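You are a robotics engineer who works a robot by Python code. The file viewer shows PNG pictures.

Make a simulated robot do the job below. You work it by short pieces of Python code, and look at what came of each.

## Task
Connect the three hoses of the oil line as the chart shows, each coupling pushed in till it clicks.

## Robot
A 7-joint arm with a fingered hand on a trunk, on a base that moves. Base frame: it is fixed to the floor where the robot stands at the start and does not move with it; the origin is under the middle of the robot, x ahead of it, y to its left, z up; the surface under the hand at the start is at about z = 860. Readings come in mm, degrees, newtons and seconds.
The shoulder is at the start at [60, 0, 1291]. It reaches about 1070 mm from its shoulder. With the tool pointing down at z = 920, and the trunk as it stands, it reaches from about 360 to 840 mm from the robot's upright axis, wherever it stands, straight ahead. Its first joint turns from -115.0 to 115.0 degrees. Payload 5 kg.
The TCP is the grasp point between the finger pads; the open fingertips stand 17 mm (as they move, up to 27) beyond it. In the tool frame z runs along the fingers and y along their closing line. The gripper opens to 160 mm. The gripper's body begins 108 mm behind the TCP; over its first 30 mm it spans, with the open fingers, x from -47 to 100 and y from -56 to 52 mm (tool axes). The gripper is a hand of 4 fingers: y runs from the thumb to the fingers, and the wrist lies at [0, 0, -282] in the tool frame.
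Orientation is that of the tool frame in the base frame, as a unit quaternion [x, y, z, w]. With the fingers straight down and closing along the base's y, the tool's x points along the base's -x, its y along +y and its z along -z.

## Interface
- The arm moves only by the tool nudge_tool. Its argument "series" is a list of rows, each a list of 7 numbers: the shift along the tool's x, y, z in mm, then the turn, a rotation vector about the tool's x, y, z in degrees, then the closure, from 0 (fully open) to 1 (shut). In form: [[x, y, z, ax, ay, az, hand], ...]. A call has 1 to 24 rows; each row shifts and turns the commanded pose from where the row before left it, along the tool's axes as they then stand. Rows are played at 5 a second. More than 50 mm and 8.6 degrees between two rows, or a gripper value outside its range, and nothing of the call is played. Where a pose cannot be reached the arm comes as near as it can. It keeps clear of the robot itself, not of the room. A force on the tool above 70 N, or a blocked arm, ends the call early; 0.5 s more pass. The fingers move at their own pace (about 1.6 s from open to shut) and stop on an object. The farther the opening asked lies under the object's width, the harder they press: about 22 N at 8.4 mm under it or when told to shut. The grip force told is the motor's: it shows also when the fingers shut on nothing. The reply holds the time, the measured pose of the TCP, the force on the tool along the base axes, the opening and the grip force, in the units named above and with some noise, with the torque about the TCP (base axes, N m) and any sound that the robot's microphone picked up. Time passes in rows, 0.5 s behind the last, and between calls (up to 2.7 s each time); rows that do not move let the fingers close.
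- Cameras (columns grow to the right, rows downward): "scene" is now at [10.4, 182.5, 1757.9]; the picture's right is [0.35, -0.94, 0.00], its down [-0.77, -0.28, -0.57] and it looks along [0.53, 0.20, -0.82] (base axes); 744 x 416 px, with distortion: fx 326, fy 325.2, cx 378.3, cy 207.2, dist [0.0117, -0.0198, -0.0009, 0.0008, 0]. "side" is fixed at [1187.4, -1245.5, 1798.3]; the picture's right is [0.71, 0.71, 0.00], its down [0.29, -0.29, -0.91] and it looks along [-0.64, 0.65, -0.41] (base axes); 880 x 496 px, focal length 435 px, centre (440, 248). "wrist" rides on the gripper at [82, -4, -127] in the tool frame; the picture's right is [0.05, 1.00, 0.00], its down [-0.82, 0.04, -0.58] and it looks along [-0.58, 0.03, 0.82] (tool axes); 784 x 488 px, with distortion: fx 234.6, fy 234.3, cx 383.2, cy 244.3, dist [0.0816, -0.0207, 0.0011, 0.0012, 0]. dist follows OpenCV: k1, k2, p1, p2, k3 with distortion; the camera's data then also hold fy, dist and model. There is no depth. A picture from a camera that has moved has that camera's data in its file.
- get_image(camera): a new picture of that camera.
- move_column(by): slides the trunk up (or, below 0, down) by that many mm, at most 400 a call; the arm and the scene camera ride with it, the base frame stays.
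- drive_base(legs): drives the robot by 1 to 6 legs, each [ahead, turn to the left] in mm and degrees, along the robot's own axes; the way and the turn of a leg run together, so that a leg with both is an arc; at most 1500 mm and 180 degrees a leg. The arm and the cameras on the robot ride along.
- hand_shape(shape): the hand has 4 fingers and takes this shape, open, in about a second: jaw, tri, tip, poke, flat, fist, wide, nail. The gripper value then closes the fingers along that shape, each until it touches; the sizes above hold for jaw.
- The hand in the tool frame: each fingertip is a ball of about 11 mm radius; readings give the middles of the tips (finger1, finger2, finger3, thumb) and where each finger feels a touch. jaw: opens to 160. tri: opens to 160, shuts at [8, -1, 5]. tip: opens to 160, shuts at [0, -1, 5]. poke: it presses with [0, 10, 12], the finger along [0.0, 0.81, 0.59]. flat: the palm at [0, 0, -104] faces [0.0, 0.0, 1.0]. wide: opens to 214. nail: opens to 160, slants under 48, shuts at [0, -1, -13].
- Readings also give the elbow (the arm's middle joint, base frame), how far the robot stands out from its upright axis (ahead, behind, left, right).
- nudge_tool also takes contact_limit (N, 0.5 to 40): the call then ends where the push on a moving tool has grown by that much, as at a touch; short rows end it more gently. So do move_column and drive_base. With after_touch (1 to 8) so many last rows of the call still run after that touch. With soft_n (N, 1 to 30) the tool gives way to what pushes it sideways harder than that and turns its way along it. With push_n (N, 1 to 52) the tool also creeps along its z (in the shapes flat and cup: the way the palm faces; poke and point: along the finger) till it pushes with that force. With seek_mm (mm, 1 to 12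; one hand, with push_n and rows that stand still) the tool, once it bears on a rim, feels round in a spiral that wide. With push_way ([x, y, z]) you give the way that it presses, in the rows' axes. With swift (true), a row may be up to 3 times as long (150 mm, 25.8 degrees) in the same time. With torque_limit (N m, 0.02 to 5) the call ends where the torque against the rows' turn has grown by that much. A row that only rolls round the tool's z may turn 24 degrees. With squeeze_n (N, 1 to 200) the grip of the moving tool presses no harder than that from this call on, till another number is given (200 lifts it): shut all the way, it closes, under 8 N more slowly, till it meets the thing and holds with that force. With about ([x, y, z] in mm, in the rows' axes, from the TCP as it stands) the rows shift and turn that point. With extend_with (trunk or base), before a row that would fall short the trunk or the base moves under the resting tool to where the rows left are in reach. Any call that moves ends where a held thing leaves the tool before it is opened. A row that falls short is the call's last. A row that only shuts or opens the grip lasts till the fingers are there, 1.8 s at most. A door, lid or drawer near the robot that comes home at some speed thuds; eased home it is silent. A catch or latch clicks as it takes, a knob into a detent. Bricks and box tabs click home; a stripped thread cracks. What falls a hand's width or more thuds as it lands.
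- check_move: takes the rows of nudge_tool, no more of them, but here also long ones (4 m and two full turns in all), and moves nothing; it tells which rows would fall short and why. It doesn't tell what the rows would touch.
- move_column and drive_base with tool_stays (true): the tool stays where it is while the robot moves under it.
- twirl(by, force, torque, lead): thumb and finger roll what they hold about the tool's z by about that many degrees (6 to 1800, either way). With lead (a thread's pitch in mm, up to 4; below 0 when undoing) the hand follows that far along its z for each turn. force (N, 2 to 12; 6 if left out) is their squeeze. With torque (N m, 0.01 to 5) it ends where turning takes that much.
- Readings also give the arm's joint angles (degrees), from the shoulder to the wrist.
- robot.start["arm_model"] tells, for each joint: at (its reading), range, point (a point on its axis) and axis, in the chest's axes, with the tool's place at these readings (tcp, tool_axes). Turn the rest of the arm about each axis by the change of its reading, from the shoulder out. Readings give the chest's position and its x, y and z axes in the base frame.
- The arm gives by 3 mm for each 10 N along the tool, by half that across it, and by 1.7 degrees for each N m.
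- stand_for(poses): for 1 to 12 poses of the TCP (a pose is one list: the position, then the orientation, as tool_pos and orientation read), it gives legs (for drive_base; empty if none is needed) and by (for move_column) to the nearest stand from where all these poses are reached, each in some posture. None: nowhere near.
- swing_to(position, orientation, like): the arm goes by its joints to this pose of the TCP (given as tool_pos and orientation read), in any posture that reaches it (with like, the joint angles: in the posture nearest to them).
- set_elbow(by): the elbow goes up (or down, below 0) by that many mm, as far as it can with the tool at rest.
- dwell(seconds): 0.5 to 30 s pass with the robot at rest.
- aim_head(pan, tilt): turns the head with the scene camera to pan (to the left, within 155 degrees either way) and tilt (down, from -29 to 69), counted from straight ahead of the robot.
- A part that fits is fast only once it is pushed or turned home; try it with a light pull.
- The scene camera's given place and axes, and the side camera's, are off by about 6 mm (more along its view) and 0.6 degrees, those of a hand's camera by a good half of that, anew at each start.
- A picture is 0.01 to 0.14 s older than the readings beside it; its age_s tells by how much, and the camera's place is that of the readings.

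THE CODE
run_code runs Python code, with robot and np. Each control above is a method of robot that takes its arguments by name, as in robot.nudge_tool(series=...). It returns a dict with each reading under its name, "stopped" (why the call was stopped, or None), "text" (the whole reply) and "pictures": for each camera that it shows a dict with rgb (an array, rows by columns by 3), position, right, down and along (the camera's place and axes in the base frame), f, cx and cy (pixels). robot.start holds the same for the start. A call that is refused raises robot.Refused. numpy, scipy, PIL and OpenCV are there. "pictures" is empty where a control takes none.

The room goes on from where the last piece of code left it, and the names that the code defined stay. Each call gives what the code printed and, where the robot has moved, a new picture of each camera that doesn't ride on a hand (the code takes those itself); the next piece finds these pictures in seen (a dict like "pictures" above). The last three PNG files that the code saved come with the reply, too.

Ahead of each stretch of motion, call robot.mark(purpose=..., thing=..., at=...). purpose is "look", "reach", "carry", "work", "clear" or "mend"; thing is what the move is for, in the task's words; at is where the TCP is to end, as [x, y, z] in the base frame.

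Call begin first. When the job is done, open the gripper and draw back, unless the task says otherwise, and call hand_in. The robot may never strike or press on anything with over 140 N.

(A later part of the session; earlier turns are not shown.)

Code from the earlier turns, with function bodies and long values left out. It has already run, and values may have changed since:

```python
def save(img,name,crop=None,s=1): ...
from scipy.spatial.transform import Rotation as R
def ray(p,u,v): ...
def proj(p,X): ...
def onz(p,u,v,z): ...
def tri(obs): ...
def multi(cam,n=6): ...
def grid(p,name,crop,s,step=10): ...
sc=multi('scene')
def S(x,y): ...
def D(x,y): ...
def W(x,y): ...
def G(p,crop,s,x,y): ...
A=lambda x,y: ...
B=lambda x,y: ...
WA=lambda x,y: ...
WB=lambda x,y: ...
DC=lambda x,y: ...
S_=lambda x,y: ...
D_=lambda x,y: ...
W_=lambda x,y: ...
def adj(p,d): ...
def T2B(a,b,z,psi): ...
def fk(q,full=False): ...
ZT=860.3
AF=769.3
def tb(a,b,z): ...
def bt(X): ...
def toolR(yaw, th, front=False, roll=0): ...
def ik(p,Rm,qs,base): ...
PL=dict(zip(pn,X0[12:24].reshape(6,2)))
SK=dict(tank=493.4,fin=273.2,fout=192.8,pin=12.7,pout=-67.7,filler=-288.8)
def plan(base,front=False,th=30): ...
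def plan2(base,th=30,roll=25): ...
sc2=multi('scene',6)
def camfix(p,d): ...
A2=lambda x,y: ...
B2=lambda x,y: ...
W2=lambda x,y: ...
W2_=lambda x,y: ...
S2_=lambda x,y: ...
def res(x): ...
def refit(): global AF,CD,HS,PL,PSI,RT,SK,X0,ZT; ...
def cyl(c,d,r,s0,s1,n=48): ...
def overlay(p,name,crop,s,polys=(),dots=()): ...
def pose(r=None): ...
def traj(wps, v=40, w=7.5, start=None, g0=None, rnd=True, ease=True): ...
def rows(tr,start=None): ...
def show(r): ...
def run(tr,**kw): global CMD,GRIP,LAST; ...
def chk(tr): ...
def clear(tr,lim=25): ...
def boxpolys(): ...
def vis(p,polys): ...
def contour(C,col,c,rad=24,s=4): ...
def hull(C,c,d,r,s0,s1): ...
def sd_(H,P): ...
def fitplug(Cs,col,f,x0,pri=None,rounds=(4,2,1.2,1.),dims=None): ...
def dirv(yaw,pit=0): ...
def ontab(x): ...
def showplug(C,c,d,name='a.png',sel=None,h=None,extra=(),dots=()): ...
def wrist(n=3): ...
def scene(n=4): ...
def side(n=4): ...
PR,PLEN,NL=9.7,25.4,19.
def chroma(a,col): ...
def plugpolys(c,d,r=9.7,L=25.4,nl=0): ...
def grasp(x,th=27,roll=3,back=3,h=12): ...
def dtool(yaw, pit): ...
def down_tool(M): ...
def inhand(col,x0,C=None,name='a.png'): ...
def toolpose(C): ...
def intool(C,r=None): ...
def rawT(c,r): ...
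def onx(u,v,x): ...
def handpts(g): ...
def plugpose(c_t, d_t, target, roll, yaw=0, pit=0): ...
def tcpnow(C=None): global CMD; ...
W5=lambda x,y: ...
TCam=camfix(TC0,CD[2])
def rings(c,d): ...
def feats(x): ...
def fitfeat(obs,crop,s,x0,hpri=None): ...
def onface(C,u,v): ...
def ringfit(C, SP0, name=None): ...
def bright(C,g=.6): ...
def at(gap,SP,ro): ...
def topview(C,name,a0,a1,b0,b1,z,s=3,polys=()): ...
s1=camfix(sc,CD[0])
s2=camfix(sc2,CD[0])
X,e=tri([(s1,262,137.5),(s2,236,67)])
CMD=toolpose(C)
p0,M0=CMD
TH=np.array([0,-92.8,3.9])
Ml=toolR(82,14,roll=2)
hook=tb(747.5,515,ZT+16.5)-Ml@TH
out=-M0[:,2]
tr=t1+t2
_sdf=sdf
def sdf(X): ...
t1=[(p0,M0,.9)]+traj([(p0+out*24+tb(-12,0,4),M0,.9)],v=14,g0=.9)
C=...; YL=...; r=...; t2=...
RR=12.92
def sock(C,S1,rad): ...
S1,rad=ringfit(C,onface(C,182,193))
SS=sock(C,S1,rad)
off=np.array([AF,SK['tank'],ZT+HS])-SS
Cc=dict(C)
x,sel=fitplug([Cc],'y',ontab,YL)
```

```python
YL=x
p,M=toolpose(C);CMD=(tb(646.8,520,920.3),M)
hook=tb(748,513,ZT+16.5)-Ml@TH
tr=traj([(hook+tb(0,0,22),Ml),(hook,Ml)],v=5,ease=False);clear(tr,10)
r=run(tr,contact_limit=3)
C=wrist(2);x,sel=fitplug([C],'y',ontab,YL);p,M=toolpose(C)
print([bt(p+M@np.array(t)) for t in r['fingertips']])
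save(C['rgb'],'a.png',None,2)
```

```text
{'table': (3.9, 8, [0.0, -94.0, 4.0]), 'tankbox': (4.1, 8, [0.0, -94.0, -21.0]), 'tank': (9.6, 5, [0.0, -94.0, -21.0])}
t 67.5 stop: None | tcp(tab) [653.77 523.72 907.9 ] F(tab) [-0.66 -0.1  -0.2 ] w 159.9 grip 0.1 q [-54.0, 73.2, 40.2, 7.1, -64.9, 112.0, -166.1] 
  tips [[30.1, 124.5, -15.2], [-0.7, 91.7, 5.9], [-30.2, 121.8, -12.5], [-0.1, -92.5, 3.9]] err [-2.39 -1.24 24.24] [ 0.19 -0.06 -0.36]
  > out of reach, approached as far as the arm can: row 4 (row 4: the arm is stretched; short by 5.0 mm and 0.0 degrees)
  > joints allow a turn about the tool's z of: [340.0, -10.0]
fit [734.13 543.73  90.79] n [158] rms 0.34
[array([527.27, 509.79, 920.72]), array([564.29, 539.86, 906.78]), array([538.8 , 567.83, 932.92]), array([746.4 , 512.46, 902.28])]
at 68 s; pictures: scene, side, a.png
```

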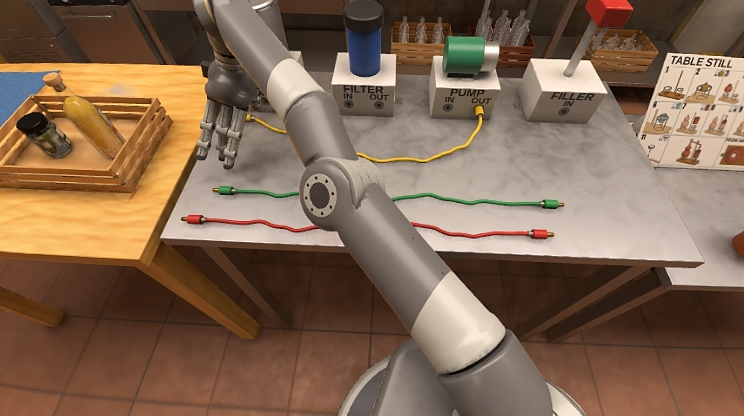

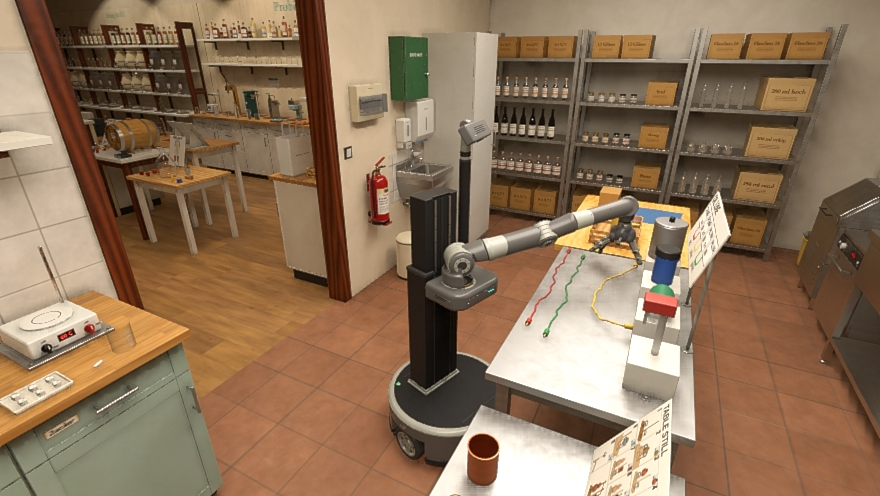

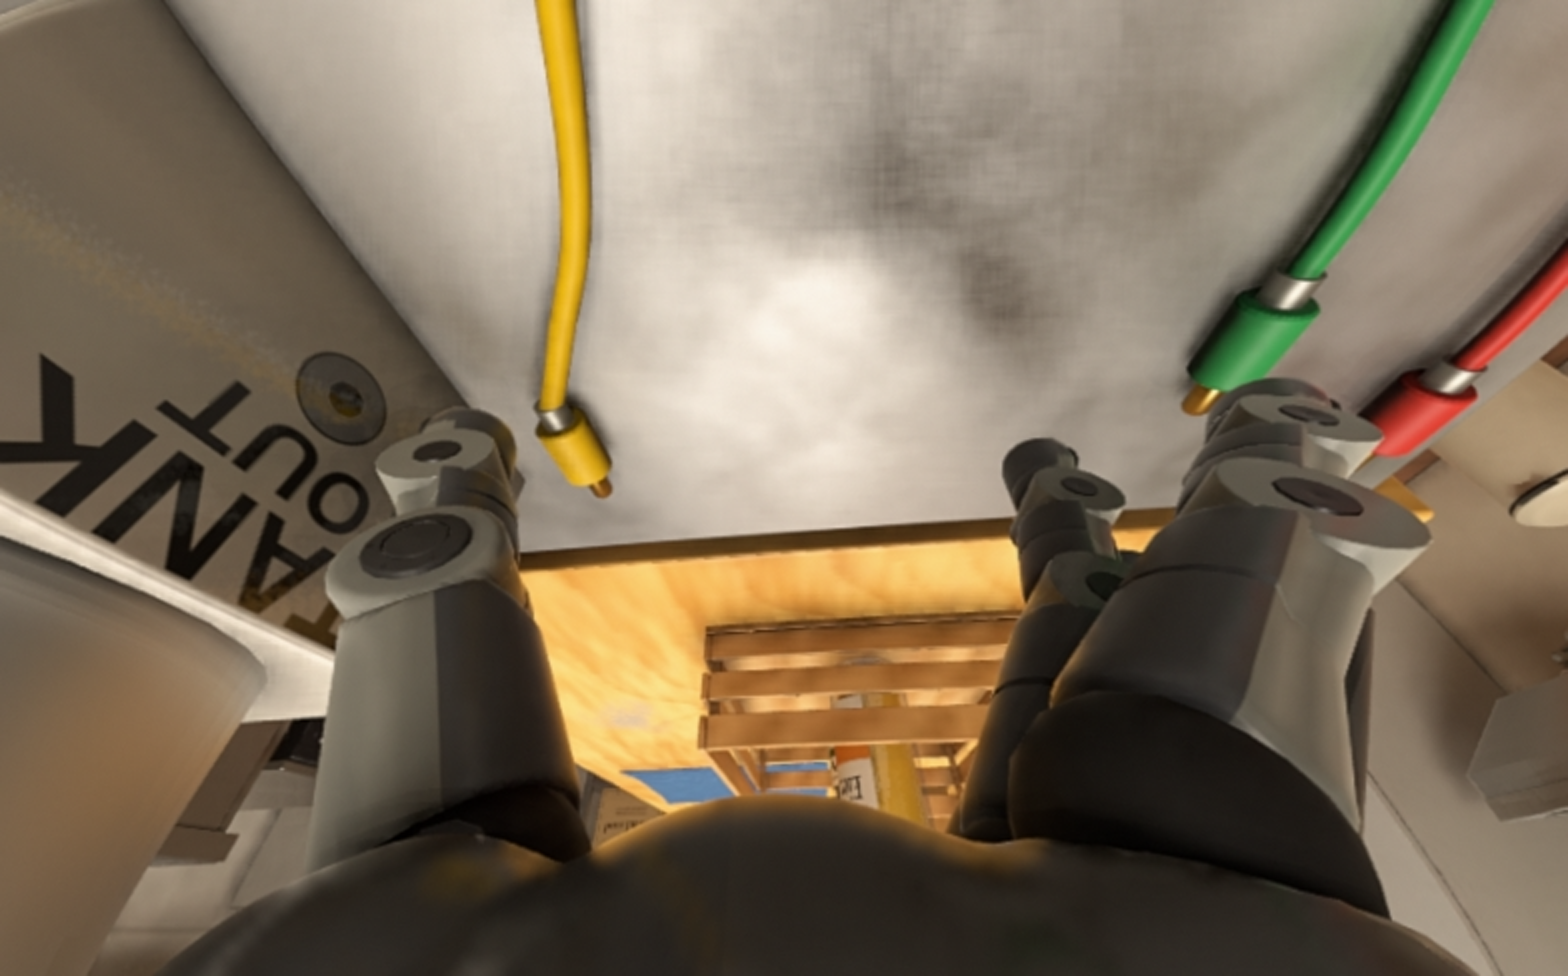

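```python
c_t,d_t=np.array([-22,-.5,-3.8]),dtool(0,10)
for sk in('fin','fout','filler','pin','tank'):
    for ro in(0,10,20,30,40,51):
        p_,M_=at(-17,[AF,SK[sk],ZT+HS],ro);wr=p_-282*M_[:,2]
        print(sk,ro,'reach %.0f'%np.linalg.norm(wr-[60,0,992]),end=' ');clear([(p_,M_,1)],10)
```

```text
fin 0 reach 712 {'table': (9.0, 0, [30.0, 94.0, 6.0])}
fin 10 reach 693 {'filterbox': (8.4, 0, [-30.0, 65.0, -59.0])}
fin 20 reach 675 {'filterbox': (5.4, 0, [-30.0, 69.0, -49.0])}
fin 30 reach 660 {'filterbox': (4.1, 0, [-30.0, 74.0, -40.0])}
fin 40 reach 646 {'table': (9.9, 0, [0.0, -44.0, -25.0]), 'filterbox': (4.7, 0, [-30.0, 78.0, -31.0])}
fin 51 reach 635 {'table': (1.7, 0, [0.0, -44.0, -25.0]), 'filterbox': (6.7, 0, [-30.0, 85.0, -15.0])}
fout 0 reach 683 {'table': (9.0, 0, [30.0, 94.0, 6.0]), 'filterbox': (-6.1, 0, [-30.0, 94.0, 6.0])}
fout 10 reach 669 {'filterbox': (-6.1, 0, [-30.0, 94.0, 6.0])}
fout 20 reach 656 {'filterbox': (-6.1, 0, [-30.0, 94.0, 6.0])}
fout 30 reach 646 {'filterbox': (-6.1, 0, [-30.0, 94.0, 6.0])}
fout 40 reach 637 {'table': (9.9, 0, [0.0, -44.0, -25.0]), 'filterbox': (-6.1, 0, [-30.0, 94.0, 6.0])}
fout 51 reach 630 {'table': (1.7, 0, [0.0, -44.0, -25.0]), 'filterbox': (1.1, 0, [-30.0, 94.0, 6.0])}
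filler 0 reach 705 {'table': (9.0, 0, [30.0, 94.0, 6.0]), 'fillerbox': (-3.0, 0, [-30.0, 82.0, -22.0])}
filler 10 reach 723 {'fillerbox': (-3.7, 0, [-30.0, 85.0, -15.0])}
filler 20 reach 741 {'fillerbox': (-4.6, 0, [-30.0, 88.0, -8.0])}
filler 30 reach 759 {'fillerbox': (-5.4, 0, [-30.0, 91.0, -1.0])}
filler 40 reach 776 {'table': (9.9, 0, [0.0, -44.0, -25.0]), 'fillerbox': (-6.1, 0, [-30.0, 94.0, 6.0])}
filler 51 reach 793 {'table': (1.7, 0, [0.0, -44.0, -25.0]), 'fillerbox': (1.1, 0, [-30.0, 94.0, 6.0])}
pin 0 reach 651 {'table': (9.0, 0, [30.0, 94.0, 6.0])}
pin 10 reach 649 {'pumpbox': (8.4, 0, [-30.0, 65.0, -59.0])}
pin 20 reach 649 {'pumpbox': (5.4, 0, [-30.0, 69.0, -49.0])}
pin 30 reach 650 {'pumpbox': (4.1, 0, [-30.0, 74.0, -40.0])}
pin 40 reach 652 {'table': (9.9, 0, [0.0, -44.0, -25.0]), 'pumpbox': (4.7, 0, [-30.0, 78.0, -31.0])}
pin 51 reach 656 {'table': (1.7, 0, [0.0, -44.0, -25.0]), 'pumpbox': (6.7, 0, [-30.0, 85.0, -15.0])}
tank 0 reach 826 {'table': (9.0, 0, [30.0, 94.0, 6.0]), 'tankbox': (-3.0, 0, [-30.0, 82.0, -22.0])}
tank 10 reach 797 {'tankbox': (-3.7, 0, [-30.0, 85.0, -15.0])}
tank 20 reach 769 {'tankbox': (-4.6, 0, [-30.0, 88.0, -8.0])}
tank 30 reach 742 {'tankbox': (-5.4, 0, [-30.0, 91.0, -1.0]), 'tank': (8.5, 0, [-30.0, 57.0, -70.0])}
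tank 40 reach 719 {'table': (9.9, 0, [0.0, -44.0, -25.0]), 'tankbox': (-6.1, 0, [-30.0, 94.0, 6.0]), 'tank': (5.9, 0, [-30.0, 65.0, -59.0])}
tank 51 reach 698 {'table': (1.7, 0, [0.0, -44.0, -25.0]), 'tankbox': (1.1, 0, [-30.0, 94.0, 6.0]), 'tank': (4.0, 0, [-30.0, 69.0, -49.0])}
at 68 s; pictures: none, as the robot has not moved
```

```python
robot.mark(purpose='reach',thing='left coupling of the yellow hose',at=hook.round(0).tolist())
r=robot.drive_base(legs=[[80,0]],tool_stays=True);LAST=r;show(r);print(r['robot x, y, heading'],r['chest position'])
C=wrist(3)
S1,rad=ringfit(C,onface(C,171,199));SS=sock(C,S1,rad);off=np.array([AF,SK['tank'],ZT+HS])-SS;print(SS,'offset',off)
x,sel=fitplug([C],'y',ontab,YL)
for k,col in(('greenL','g'),('redL','r')):
    x,sel=fitplug([C],col,ontab,[*PL[k],90]);print(PL[k])
p,M=toolpose(C);print(bt(p),[bt(p+M@np.array(t)) for t in r['fingertips']])
save(C['rgb'],'a.png',None,2)
```

```text
t 68.3 stop: None | tcp(tab) [654.48 525.27 908.6 ] F(tab) [ 0.   -0.32 -1.7 ] w 159.9 grip 0.1 q [-56.3, 75.3, 38.9, 1.6, -66.0, 115.4, -168.8] 
  tips [[30.1, 124.5, -15.2], [-0.7, 91.7, 5.9], [-30.2, 121.8, -12.5], [-0.1, -92.5, 3.9]] err [-1.68  0.32 24.94] [ 0.19  0.1  -0.25]
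  > cut short: leg 1
[8.4, -1.1, -0.1] [7.9, -0.2, 992.1]
ring [488.61 901.64  12.66] inliers 60
[769.25 490.16 899.4 ] offset [-2.48  0.07 -0.93]
fit [733.44 542.35  90.65] n [158] rms 0.35
fit [493.86 521.43  90.66] n [186] rms 0.6
[488.94 522.4 ]
fit [416.   562.2   89.58] n [156] rms 0.46
[409.3  564.41]
[656.06 524.61 908.64] [array([528.45, 509.88, 920.27]), array([565.49, 539.93, 906.29]), array([540.04, 567.92, 932.44]), array([747.57, 512.38, 901.67])]
at 68 s; pictures: scene, side, a.png
```

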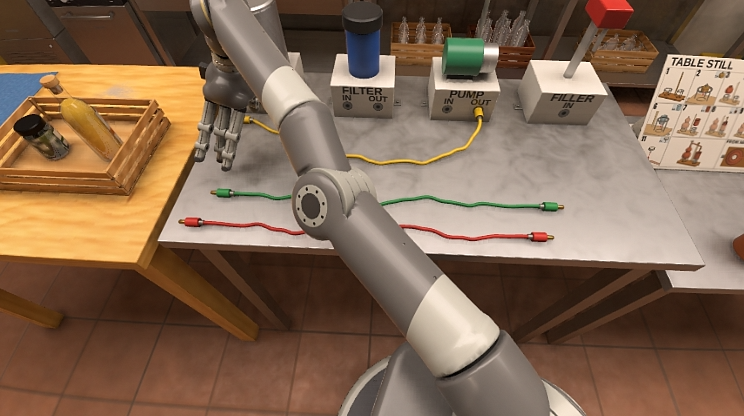

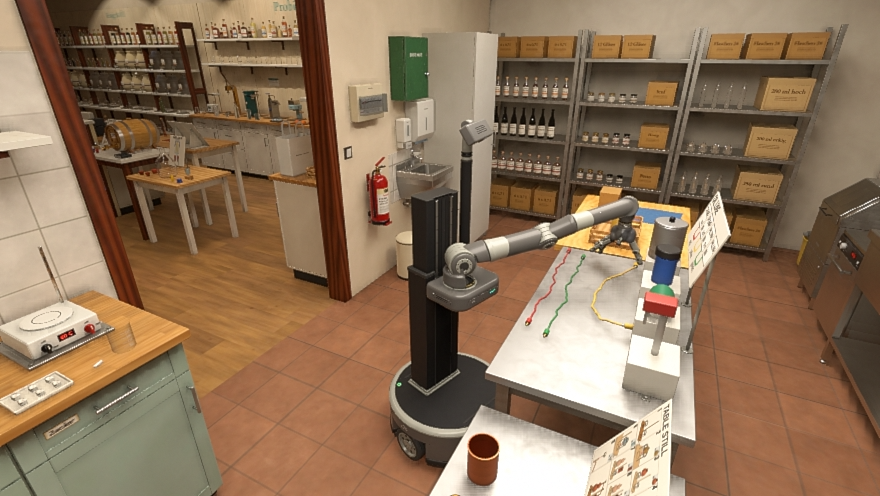

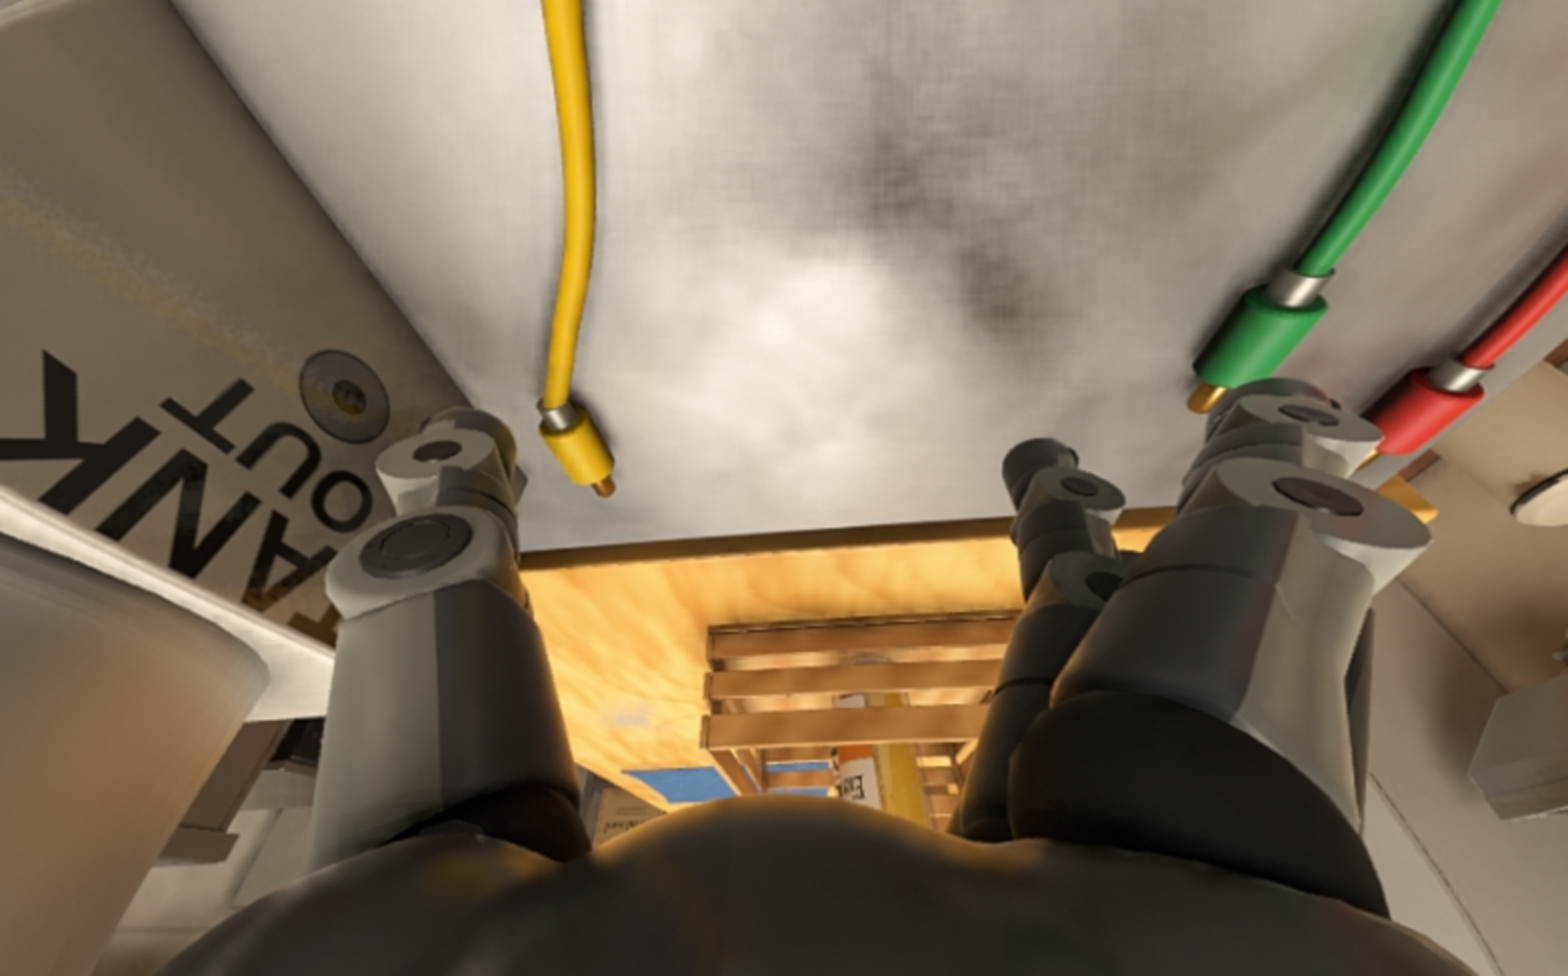

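```python
print(LAST['text'])
for q4 in(2,5,10,15,20,25,30,40):
    q=np.array(LAST['joint angles']);q[3]=q4;_,_,pts=fk(q,True);print(q4,np.linalg.norm(pts[5]-pts[1]).round(1),end='; ')
CMD=toolpose(C);p0,M0=CMD
print()
chk(traj([(p0+tb(-50,-30,0),M0)],v=15))
Ml2=toolR(82,26,roll=2);thumb=p0+M0@TH
tr=traj([(thumb-Ml2@TH,Ml2)],v=15,w=4);chk(tr)
print(robot.check_move(series=rows(tr)).keys())
```

```text
t: 68.3
tool_pos: [460.3, 701.7, 908.6]
orientation: [0.757, -0.641, -0.106, -0.066]
contact_force: [0.1, -0.3, -1.7]
wrist_torque: [0.0, 0.04, -0.03]
width: 159.9
grip_force: 0.1
shape: nail
fingertips: [[30.1, 124.5, -15.2], [-0.7, 91.7, 5.9], [-30.2, 121.8, -12.5], [-0.1, -92.5, 3.9]]
joint angles: [-56.3, 75.3, 38.9, 1.6, -66.0, 115.4, -168.8]
elbow: [257.5, 331.6, 1061.0]
trunk travel left (down, up): [-600.0, 390.0]
robot x, y, heading: [8.4, -1.1, -0.1]
stands out: [562.0, 302.0, 734.0, 345.0]
chest position: [7.9, -0.2, 992.1]
chest axes: [[1.0, 0.0001, -0.0004], [-0.0001, 1.0, -0.0004], [0.0004, 0.0004, 1.0]]
head pan, tilt: [20.2, 55.5]
cut short: leg 1
2 781.3; 5 782.7; 10 783.9; 15 783.6; 20 781.9; 25 778.6; 30 773.9; 40 760.0; 
5 rows: would fall short: row 1, 2, 3, 4, 5 (row 1: joint 4 at its end (1 is at the shoulder); short by 6.0 mm and 0.0 degrees; another posture of the arm reaches the last pose; with extend_with the robot looks for a place from which the rows are in reach)
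fingertips at the last pose, as now bent (base frame): [[305.0, 603.0, 920.0], [332.0, 643.0, 906.0], [298.0, 662.0, 932.0], [514.0, 673.0, 901.0]]
4 rows: would fall short: row 2, 3 (row 2: joint 4 at its end (1 is at the shoulder); short by 1.0 mm and 4.0 degrees; another posture of the arm reaches the last pose; with extend_with the robot looks for a place from which the rows are in reach)
fingertips at the last pose, as now bent (base frame): [[344.0, 645.0, 913.0], [371.0, 686.0, 906.0], [338.0, 700.0, 936.0], [552.0, 717.0, 901.0]]
dict_keys(['stopped', 'text', 'would fall short', 'fingertips at the last pose, as now bent (base frame)', 'pictures'])
at 68 s; pictures: scene, side
```

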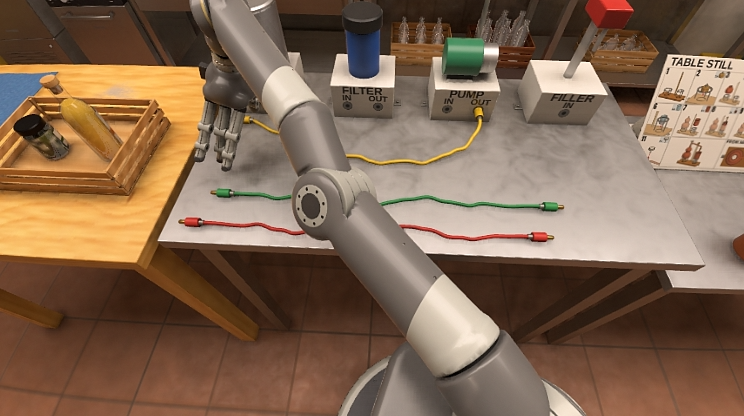

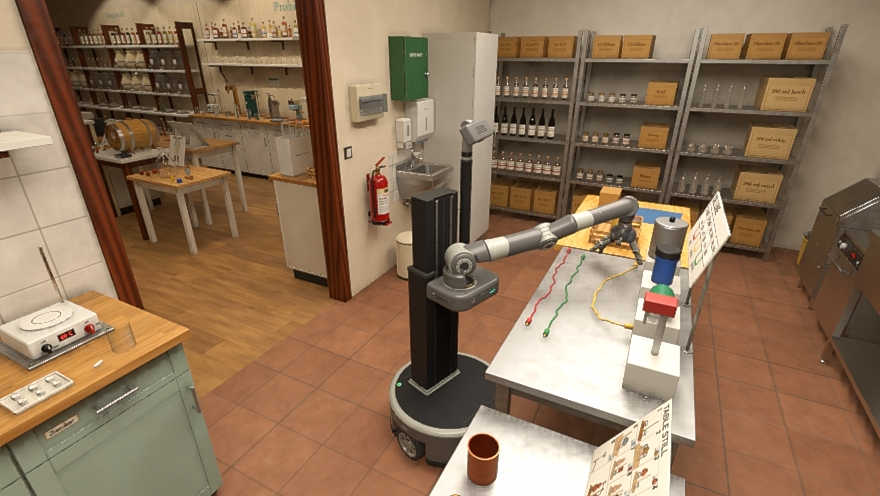

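```python
base=(7.9,-.2,0,992.1)
qn=np.array(LAST['joint angles']);pf,Mf=fk(qn);print(pf+[7.9,-.2,992.1],p0)
tgt=p0+np.array([-72,0,18.])
qs=qn.copy();qs[3]=45;qs[1]=55
qt,e=ik(tgt,Ml,qs,base);print(qt,e)
path=[]
for s_ in np.linspace(0,1,15):
    P_,M_=fk(qn+(qt-qn)*s_);path.append((P_+[7.9,-.2,992.1],M_,0))
print(np.array([bt(a[0]) for a in path])[::2]);clear(path,60)
```

```text
[461.43 700.28 909.12] [462.01 701.55 908.64]
[ -50.73   53.89   28.67   44.27  -40.15   88.97 -147.07] 0.003322995702641479
[[655.12 523.57 909.12]
 [647.6  535.37 917.61]
 [638.99 544.48 924.03]
 [629.53 550.78 928.37]
 [619.47 554.2  930.68]
 [609.01 554.68 931.06]
 [598.33 552.22 929.65]
 [587.58 546.84 926.64]]
{'table': (29.3, 0, [0.0, -94.0, 4.0]), 'tankbox': (5.2, 0, [0.0, -94.0, -21.0]), 'tank': (10.4, 0, [0.0, -94.0, -21.0])}
at 68 s; pictures: none, as the robot has not moved
```

```python
tgt=p0+np.array([-100,0,14.]);qt,e=ik(tgt,Ml,qs,base);print(qt,e)
robot.mark(purpose='mend',thing='fold the over-stretched elbow and stand closer for the yellow coupling',at=tgt.round(0).tolist())
r=robot.swing_to(position=tgt.tolist(),orientation=R.from_matrix(Ml).as_quat().tolist(),like=qt.tolist());LAST=r;CMD=(tgt,Ml);show(r)
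if not r['stopped'] and r['joint angles'][3]>30:
    robot.mark(purpose='reach',thing='left coupling of the yellow hose',at=(tgt+[80,0,0]).round(0).tolist())
    r=robot.drive_base(legs=[[80,0]]);LAST=r;CMD=(tgt+[80,0,0],Ml);show(r);print(r['robot x, y, heading'],r['chest position'])
C=wrist(3);save(C['rgb'],'a.png',None,2)
```

```text
[ -51.15   50.92   28.84   50.66  -38.17   84.53 -142.86] 0.003727700309405285
t 70.8 stop: None | tcp(tab) [561.23 556.7  922.5 ] F(tab) [-0.75 -0.7   0.3 ] w 159.9 grip 0.2 q [-50.4, 51.2, 30.7, 50.5, -40.1, 84.9, -142.5] 
  tips [[30.1, 124.5, -15.2], [-0.7, 91.7, 5.9], [-30.2, 121.8, -12.5], [-0.1, -92.5, 3.9]] err [ 0.28  1.22 -0.14] [-0.18 -0.24  0.21]
t 72.2 stop: None | tcp(tab) [639.13 531.1  922.2 ] F(tab) [ 0.04 -0.54 -1.1 ] w 159.9 grip 0.1 q [-50.4, 51.3, 30.7, 50.5, -40.2, 85.0, -142.5] 
  tips [[30.1, 124.5, -15.2], [-0.7, 91.7, 5.9], [-30.2, 121.8, -12.5], [-0.1, -92.5, 3.9]] err [ 2.09  0.32 -0.44] [-0.02 -0.2   0.05]
[91.7, -0.2, 0.1] [88.0, 1.1, 990.8]
at 72 s; pictures: scene, side, a.png
```

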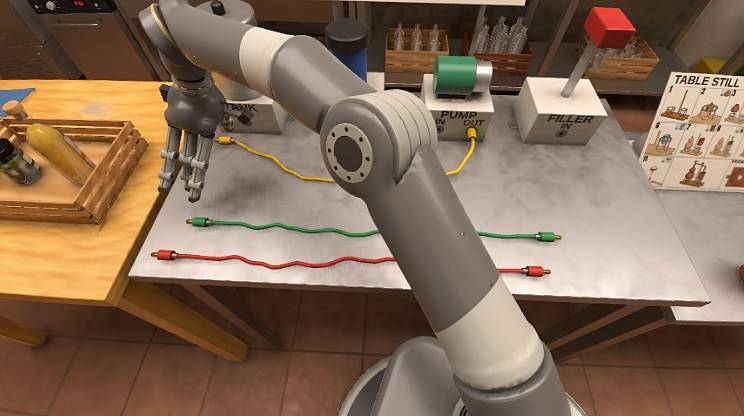

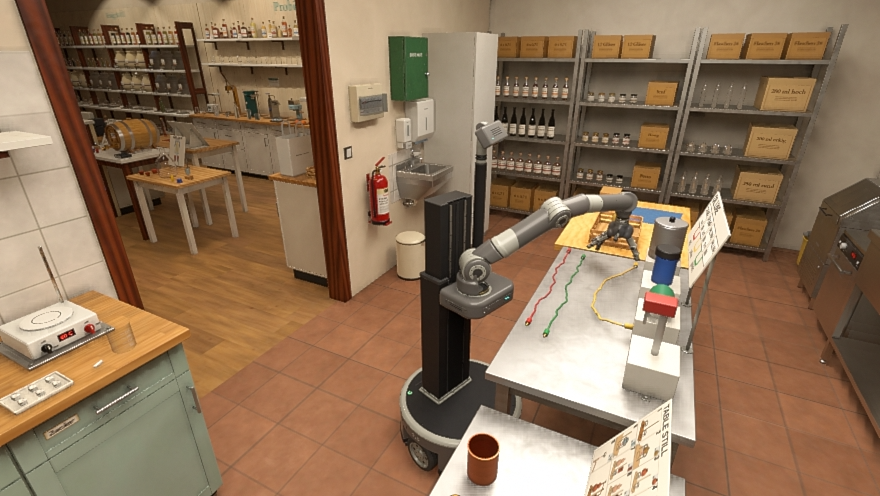

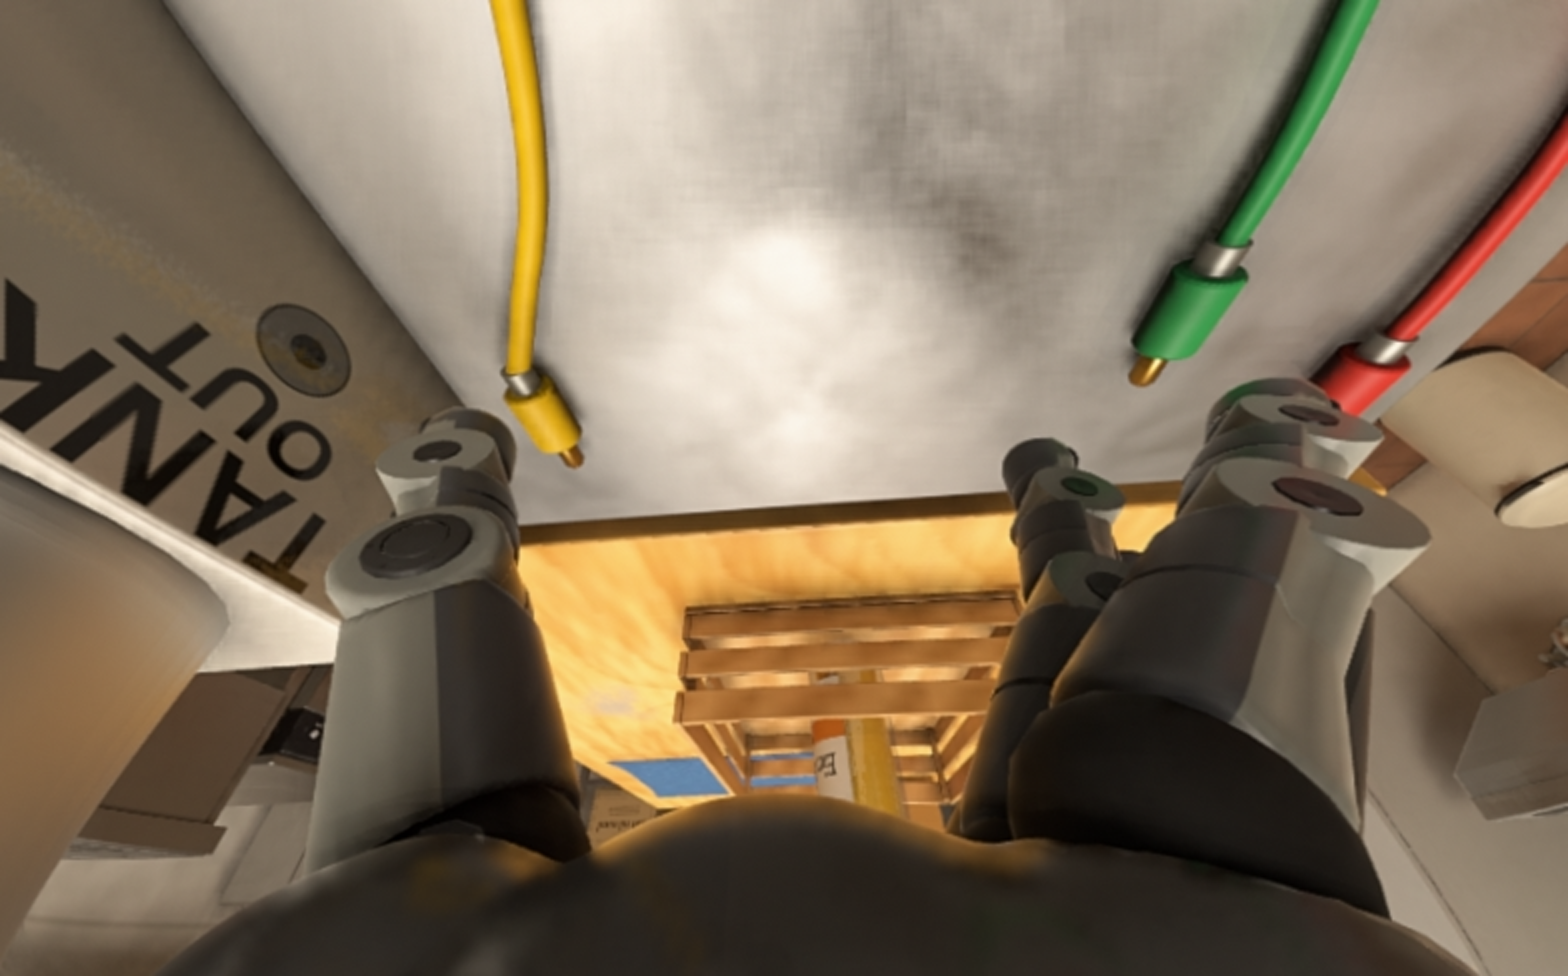

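```python
x,sel=fitplug([C],'y',ontab,YL);YL=x
print([bt(onz(C,*uv,ZT)) for uv in((82,1),(160,107),(228,200))])
CMD=toolpose(C)
hook=tb(YL[0]+16,YL[1]-29,ZT+16.5)-Ml@TH
tr=traj([(hook+tb(-1,0,18),Ml)],v=12);chk(traj([(hook,Ml)]))
r=run(tr)
r=run(traj([(hook,Ml)],v=5,ease=False),contact_limit=3)
C=wrist(2);x,sel=fitplug([C],'y',ontab,YL);p,M=toolpose(C)
print([bt(p+M@np.array(t)) for t in r['fingertips']])
grid(bright(C,.8),'a.png',(170,150,350,300),7,20)
```

```text
fit [732.43 542.09  91.24] n [163] rms 0.36
[array([769.61, 422.23, 860.13]), array([769.27, 468.12, 860.13]), array([771.32, 538.97, 860.13])]
2 rows: every row is in reach
fingertips at the last pose, as now bent (base frame): [[345.0, 648.0, 895.0], [372.0, 687.0, 881.0], [338.0, 706.0, 907.0], [553.0, 718.0, 876.0]]
t 73.5 stop: None | tcp(tab) [655.07 523.19 901.3 ] F(tab) [-0.13  0.25 -0.2 ] w 159.9 grip 0.0 q [-49.7, 53.4, 30.5, 49.6, -40.0, 83.7, -143.4] 
  tips [[30.1, 124.5, -15.2], [-0.7, 91.7, 5.9], [-30.2, 121.8, -12.5], [-0.1, -92.5, 3.9]] err [-0.52 -1.85 -0.36] [-0.02 -0.2   0.05]
  > joints allow a turn about the tool's z of: [340.0, -30.0]
t 74.8 stop: None | tcp(tab) [655.03 524.04 884.3 ] F(tab) [-0.19  0.06 -0.6 ] w 159.9 grip 0.0 q [-49.2, 53.9, 30.7, 51.4, -39.5, 80.9, -142.3] 
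  tips [[30.1, 124.5, -15.2], [-0.7, 91.7, 5.9], [-29.4, 122.3, -13.9], [-0.1, -92.5, 3.9]] err [-1.55 -1.    0.64] [-0.02 -0.2   0.05]
  > joints allow a turn about the tool's z of: [340.0, -30.0]
fit [732.99 541.9   90.29] n [170] rms 0.36
[array([529.06, 509.2 , 895.37]), array([565.93, 539.41, 881.32]), array([539.59, 566.36, 908.39]), array([748.21, 513.11, 877.46])]
at 75 s; pictures: scene, side, a.png
```

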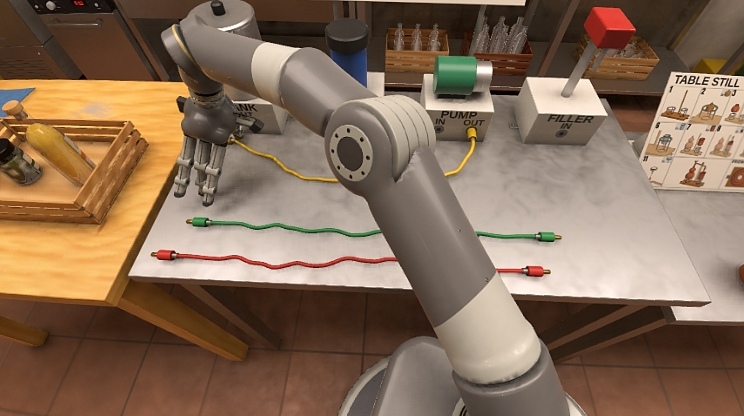

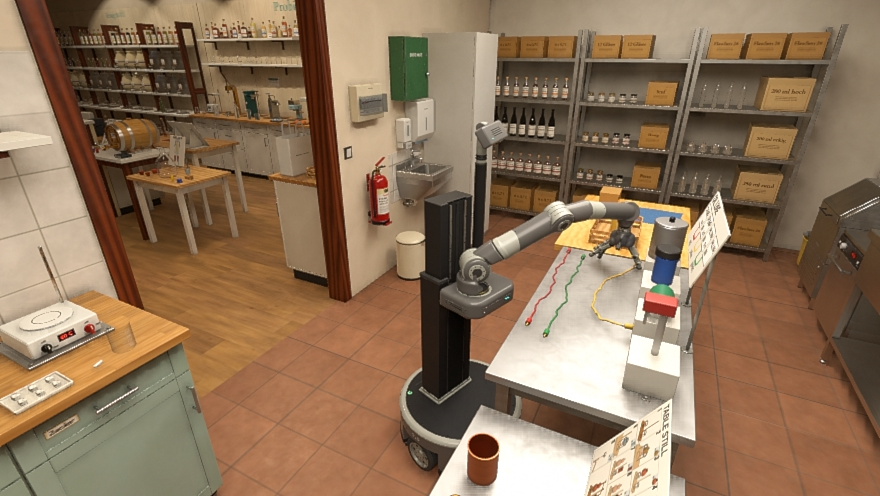

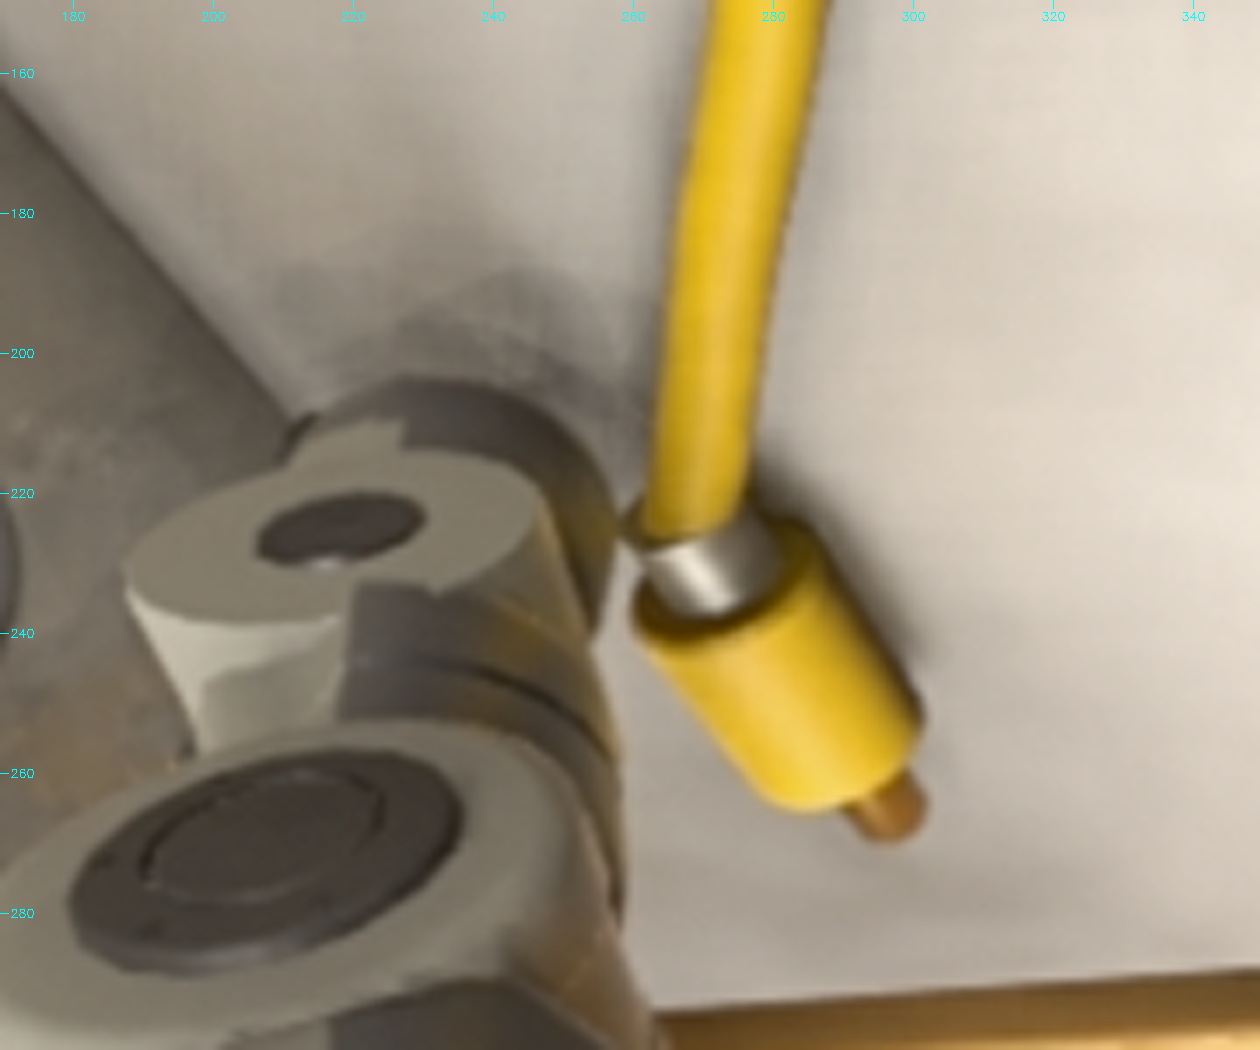

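```python
th0=CMD[0]+CMD[1]@TH
def thumbat(d,yaw,ro): 
    M=toolR(yaw,14,roll=ro);return th0+tb(*d)-M@TH,M
w_=[thumbat((-5,9,-1.3),82,2.5),thumbat((-35,12,-1),82,7),thumbat((-72,12,-1),82,8)]
robot.mark(purpose='work',thing='draw the yellow hose coupling away from the TANK',at=w_[-1][0].round(0).tolist())
tr=traj(w_,v=11,w=3);clear(tr,10);print(len(tr))
r=run(tr)
C=wrist(2);p,M=toolpose(C)
print([bt(p+M@np.array(t)) for t in r['fingertips']])
save(C['rgb'],'a.png',None,2)
```

```text
{'table': (2.5, 4, [0.0, -94.0, 4.0]), 'tankbox': (6.8, 0, [0.0, -94.0, -21.0])}
9
t 77.0 stop: None | tcp(tab) [586.75 537.17 894.  ] F(tab) [-0.57  0.19 -0.4 ] w 159.9 grip 0.1 q [-48.4, 49.7, 33.9, 59.8, -35.0, 79.6, -137.7] 
  tips [[30.1, 124.5, -15.2], [-0.7, 91.7, 5.9], [-29.4, 122.3, -13.9], [-0.1, -92.5, 3.9]] err [0.93 0.3  1.7 ] [ 0.09 -0.02 -0.16]
  > joints allow a turn about the tool's z of: [360.0, -40.0]
[array([460.93, 520.76, 917.28]), array([496.2 , 551.17, 899.93]), array([473.  , 577.65, 930.14]), array([676.94, 524.67, 876.14])]
at 77 s; pictures: scene, side, a.png
```

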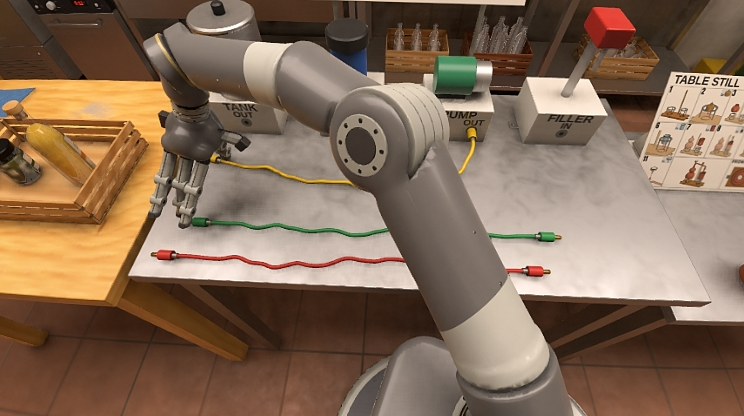

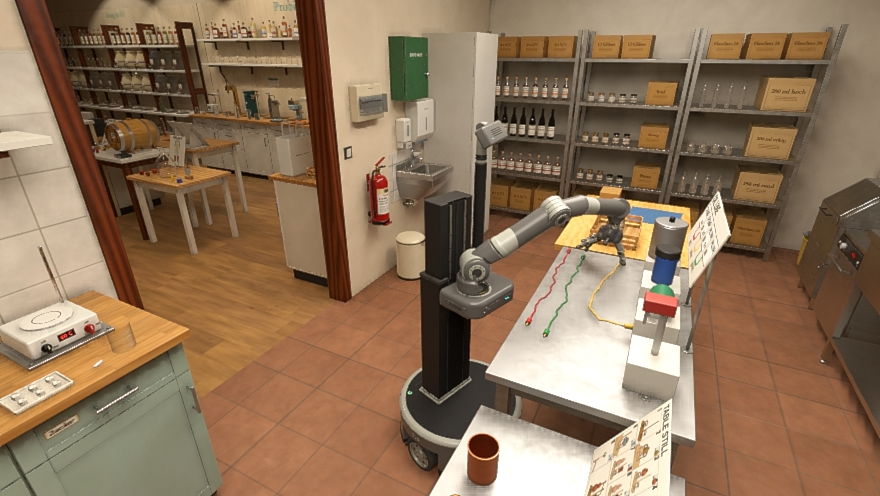

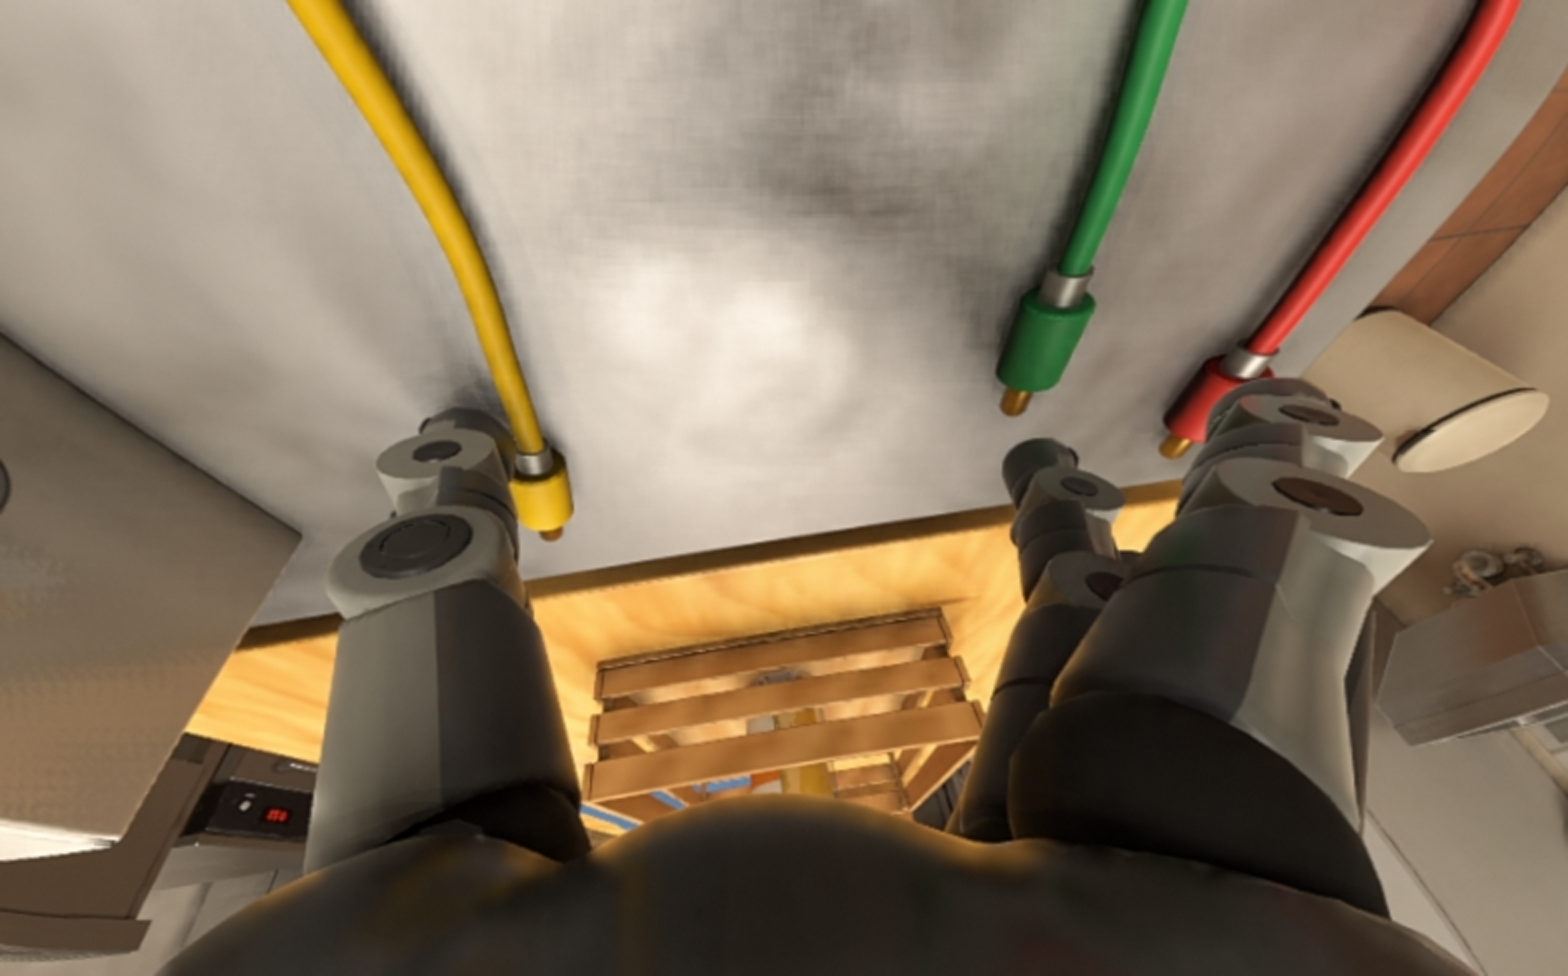

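```python
g=bt(onz(C,269,248,ZT+PR));x,sel=fitplug([C],'y',ontab,[g[0],g[1],72]);YL=x;showplug(C,*ontab(x),'b.png',sel[0],h=50)
CMD=toolpose(C);p0,M0=CMD
PIN=np.array([0,-1.2,-13.3]);GTH,GRO,GBACK=11,1,21
gp,gM=grasp(YL,GTH,GRO,GBACK,12.3)
robot.mark(purpose='reach',thing='left coupling of the yellow hose',at=gp.round(0).tolist())
w_=[(p0*.7+gp*.3+[0,0,16],toolR(79,13,roll=6),0.05),(gp+[0,0,34],toolR(YL[2],11.5,roll=2),.6),(gp+[0,0,16],gM,.8)]
tr=traj(w_,v=12,w=4);clear(tr,14);print(len(tr));chk(tr)
for q_,N_,g_ in tr: 
    H=handpts(g_);print(g_.__round__(2),bt(q_+N_@H[59,:3]),bt(q_+N_@H[44,:3]))
```

```text
fit [669.63 552.21  74.24] n [151] rms 0.55
{'table': (6.0, 0, [0.0, -92.0, 4.0])}
9
9 rows: every row is in reach
fingertips at the last pose, as now bent (base frame): [[341.0, 676.0, 886.0], [374.0, 710.0, 870.0], [342.0, 735.0, 895.0], [558.0, 717.0, 869.0]]
0.01 [683.82 523.23 878.61] [505.28 551.31 900.11]
0.04 [692.18 520.93 882.71] [518.03 553.02 900.6 ]
0.11 [697.93 519.86 885.64] [535.95 553.48 899.47]
0.23 [700.16 520.17 886.95] [557.63 552.57 896.64]
0.36 [702.44 520.85 887.56] [579.33 551.29 893.7 ]
0.48 [704.74 521.89 887.87] [600.98 549.64 891.04]
0.6 [704.56 522.3  890.8 ] [620.07 546.63 891.56]
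0.73 [696.29 522.53 896.29] [632.26 541.1  895.38]
0.8 [691.11 524.03 889.41] [637.31 539.71 887.94]
at 77 s; pictures: scene, side, b.png
```

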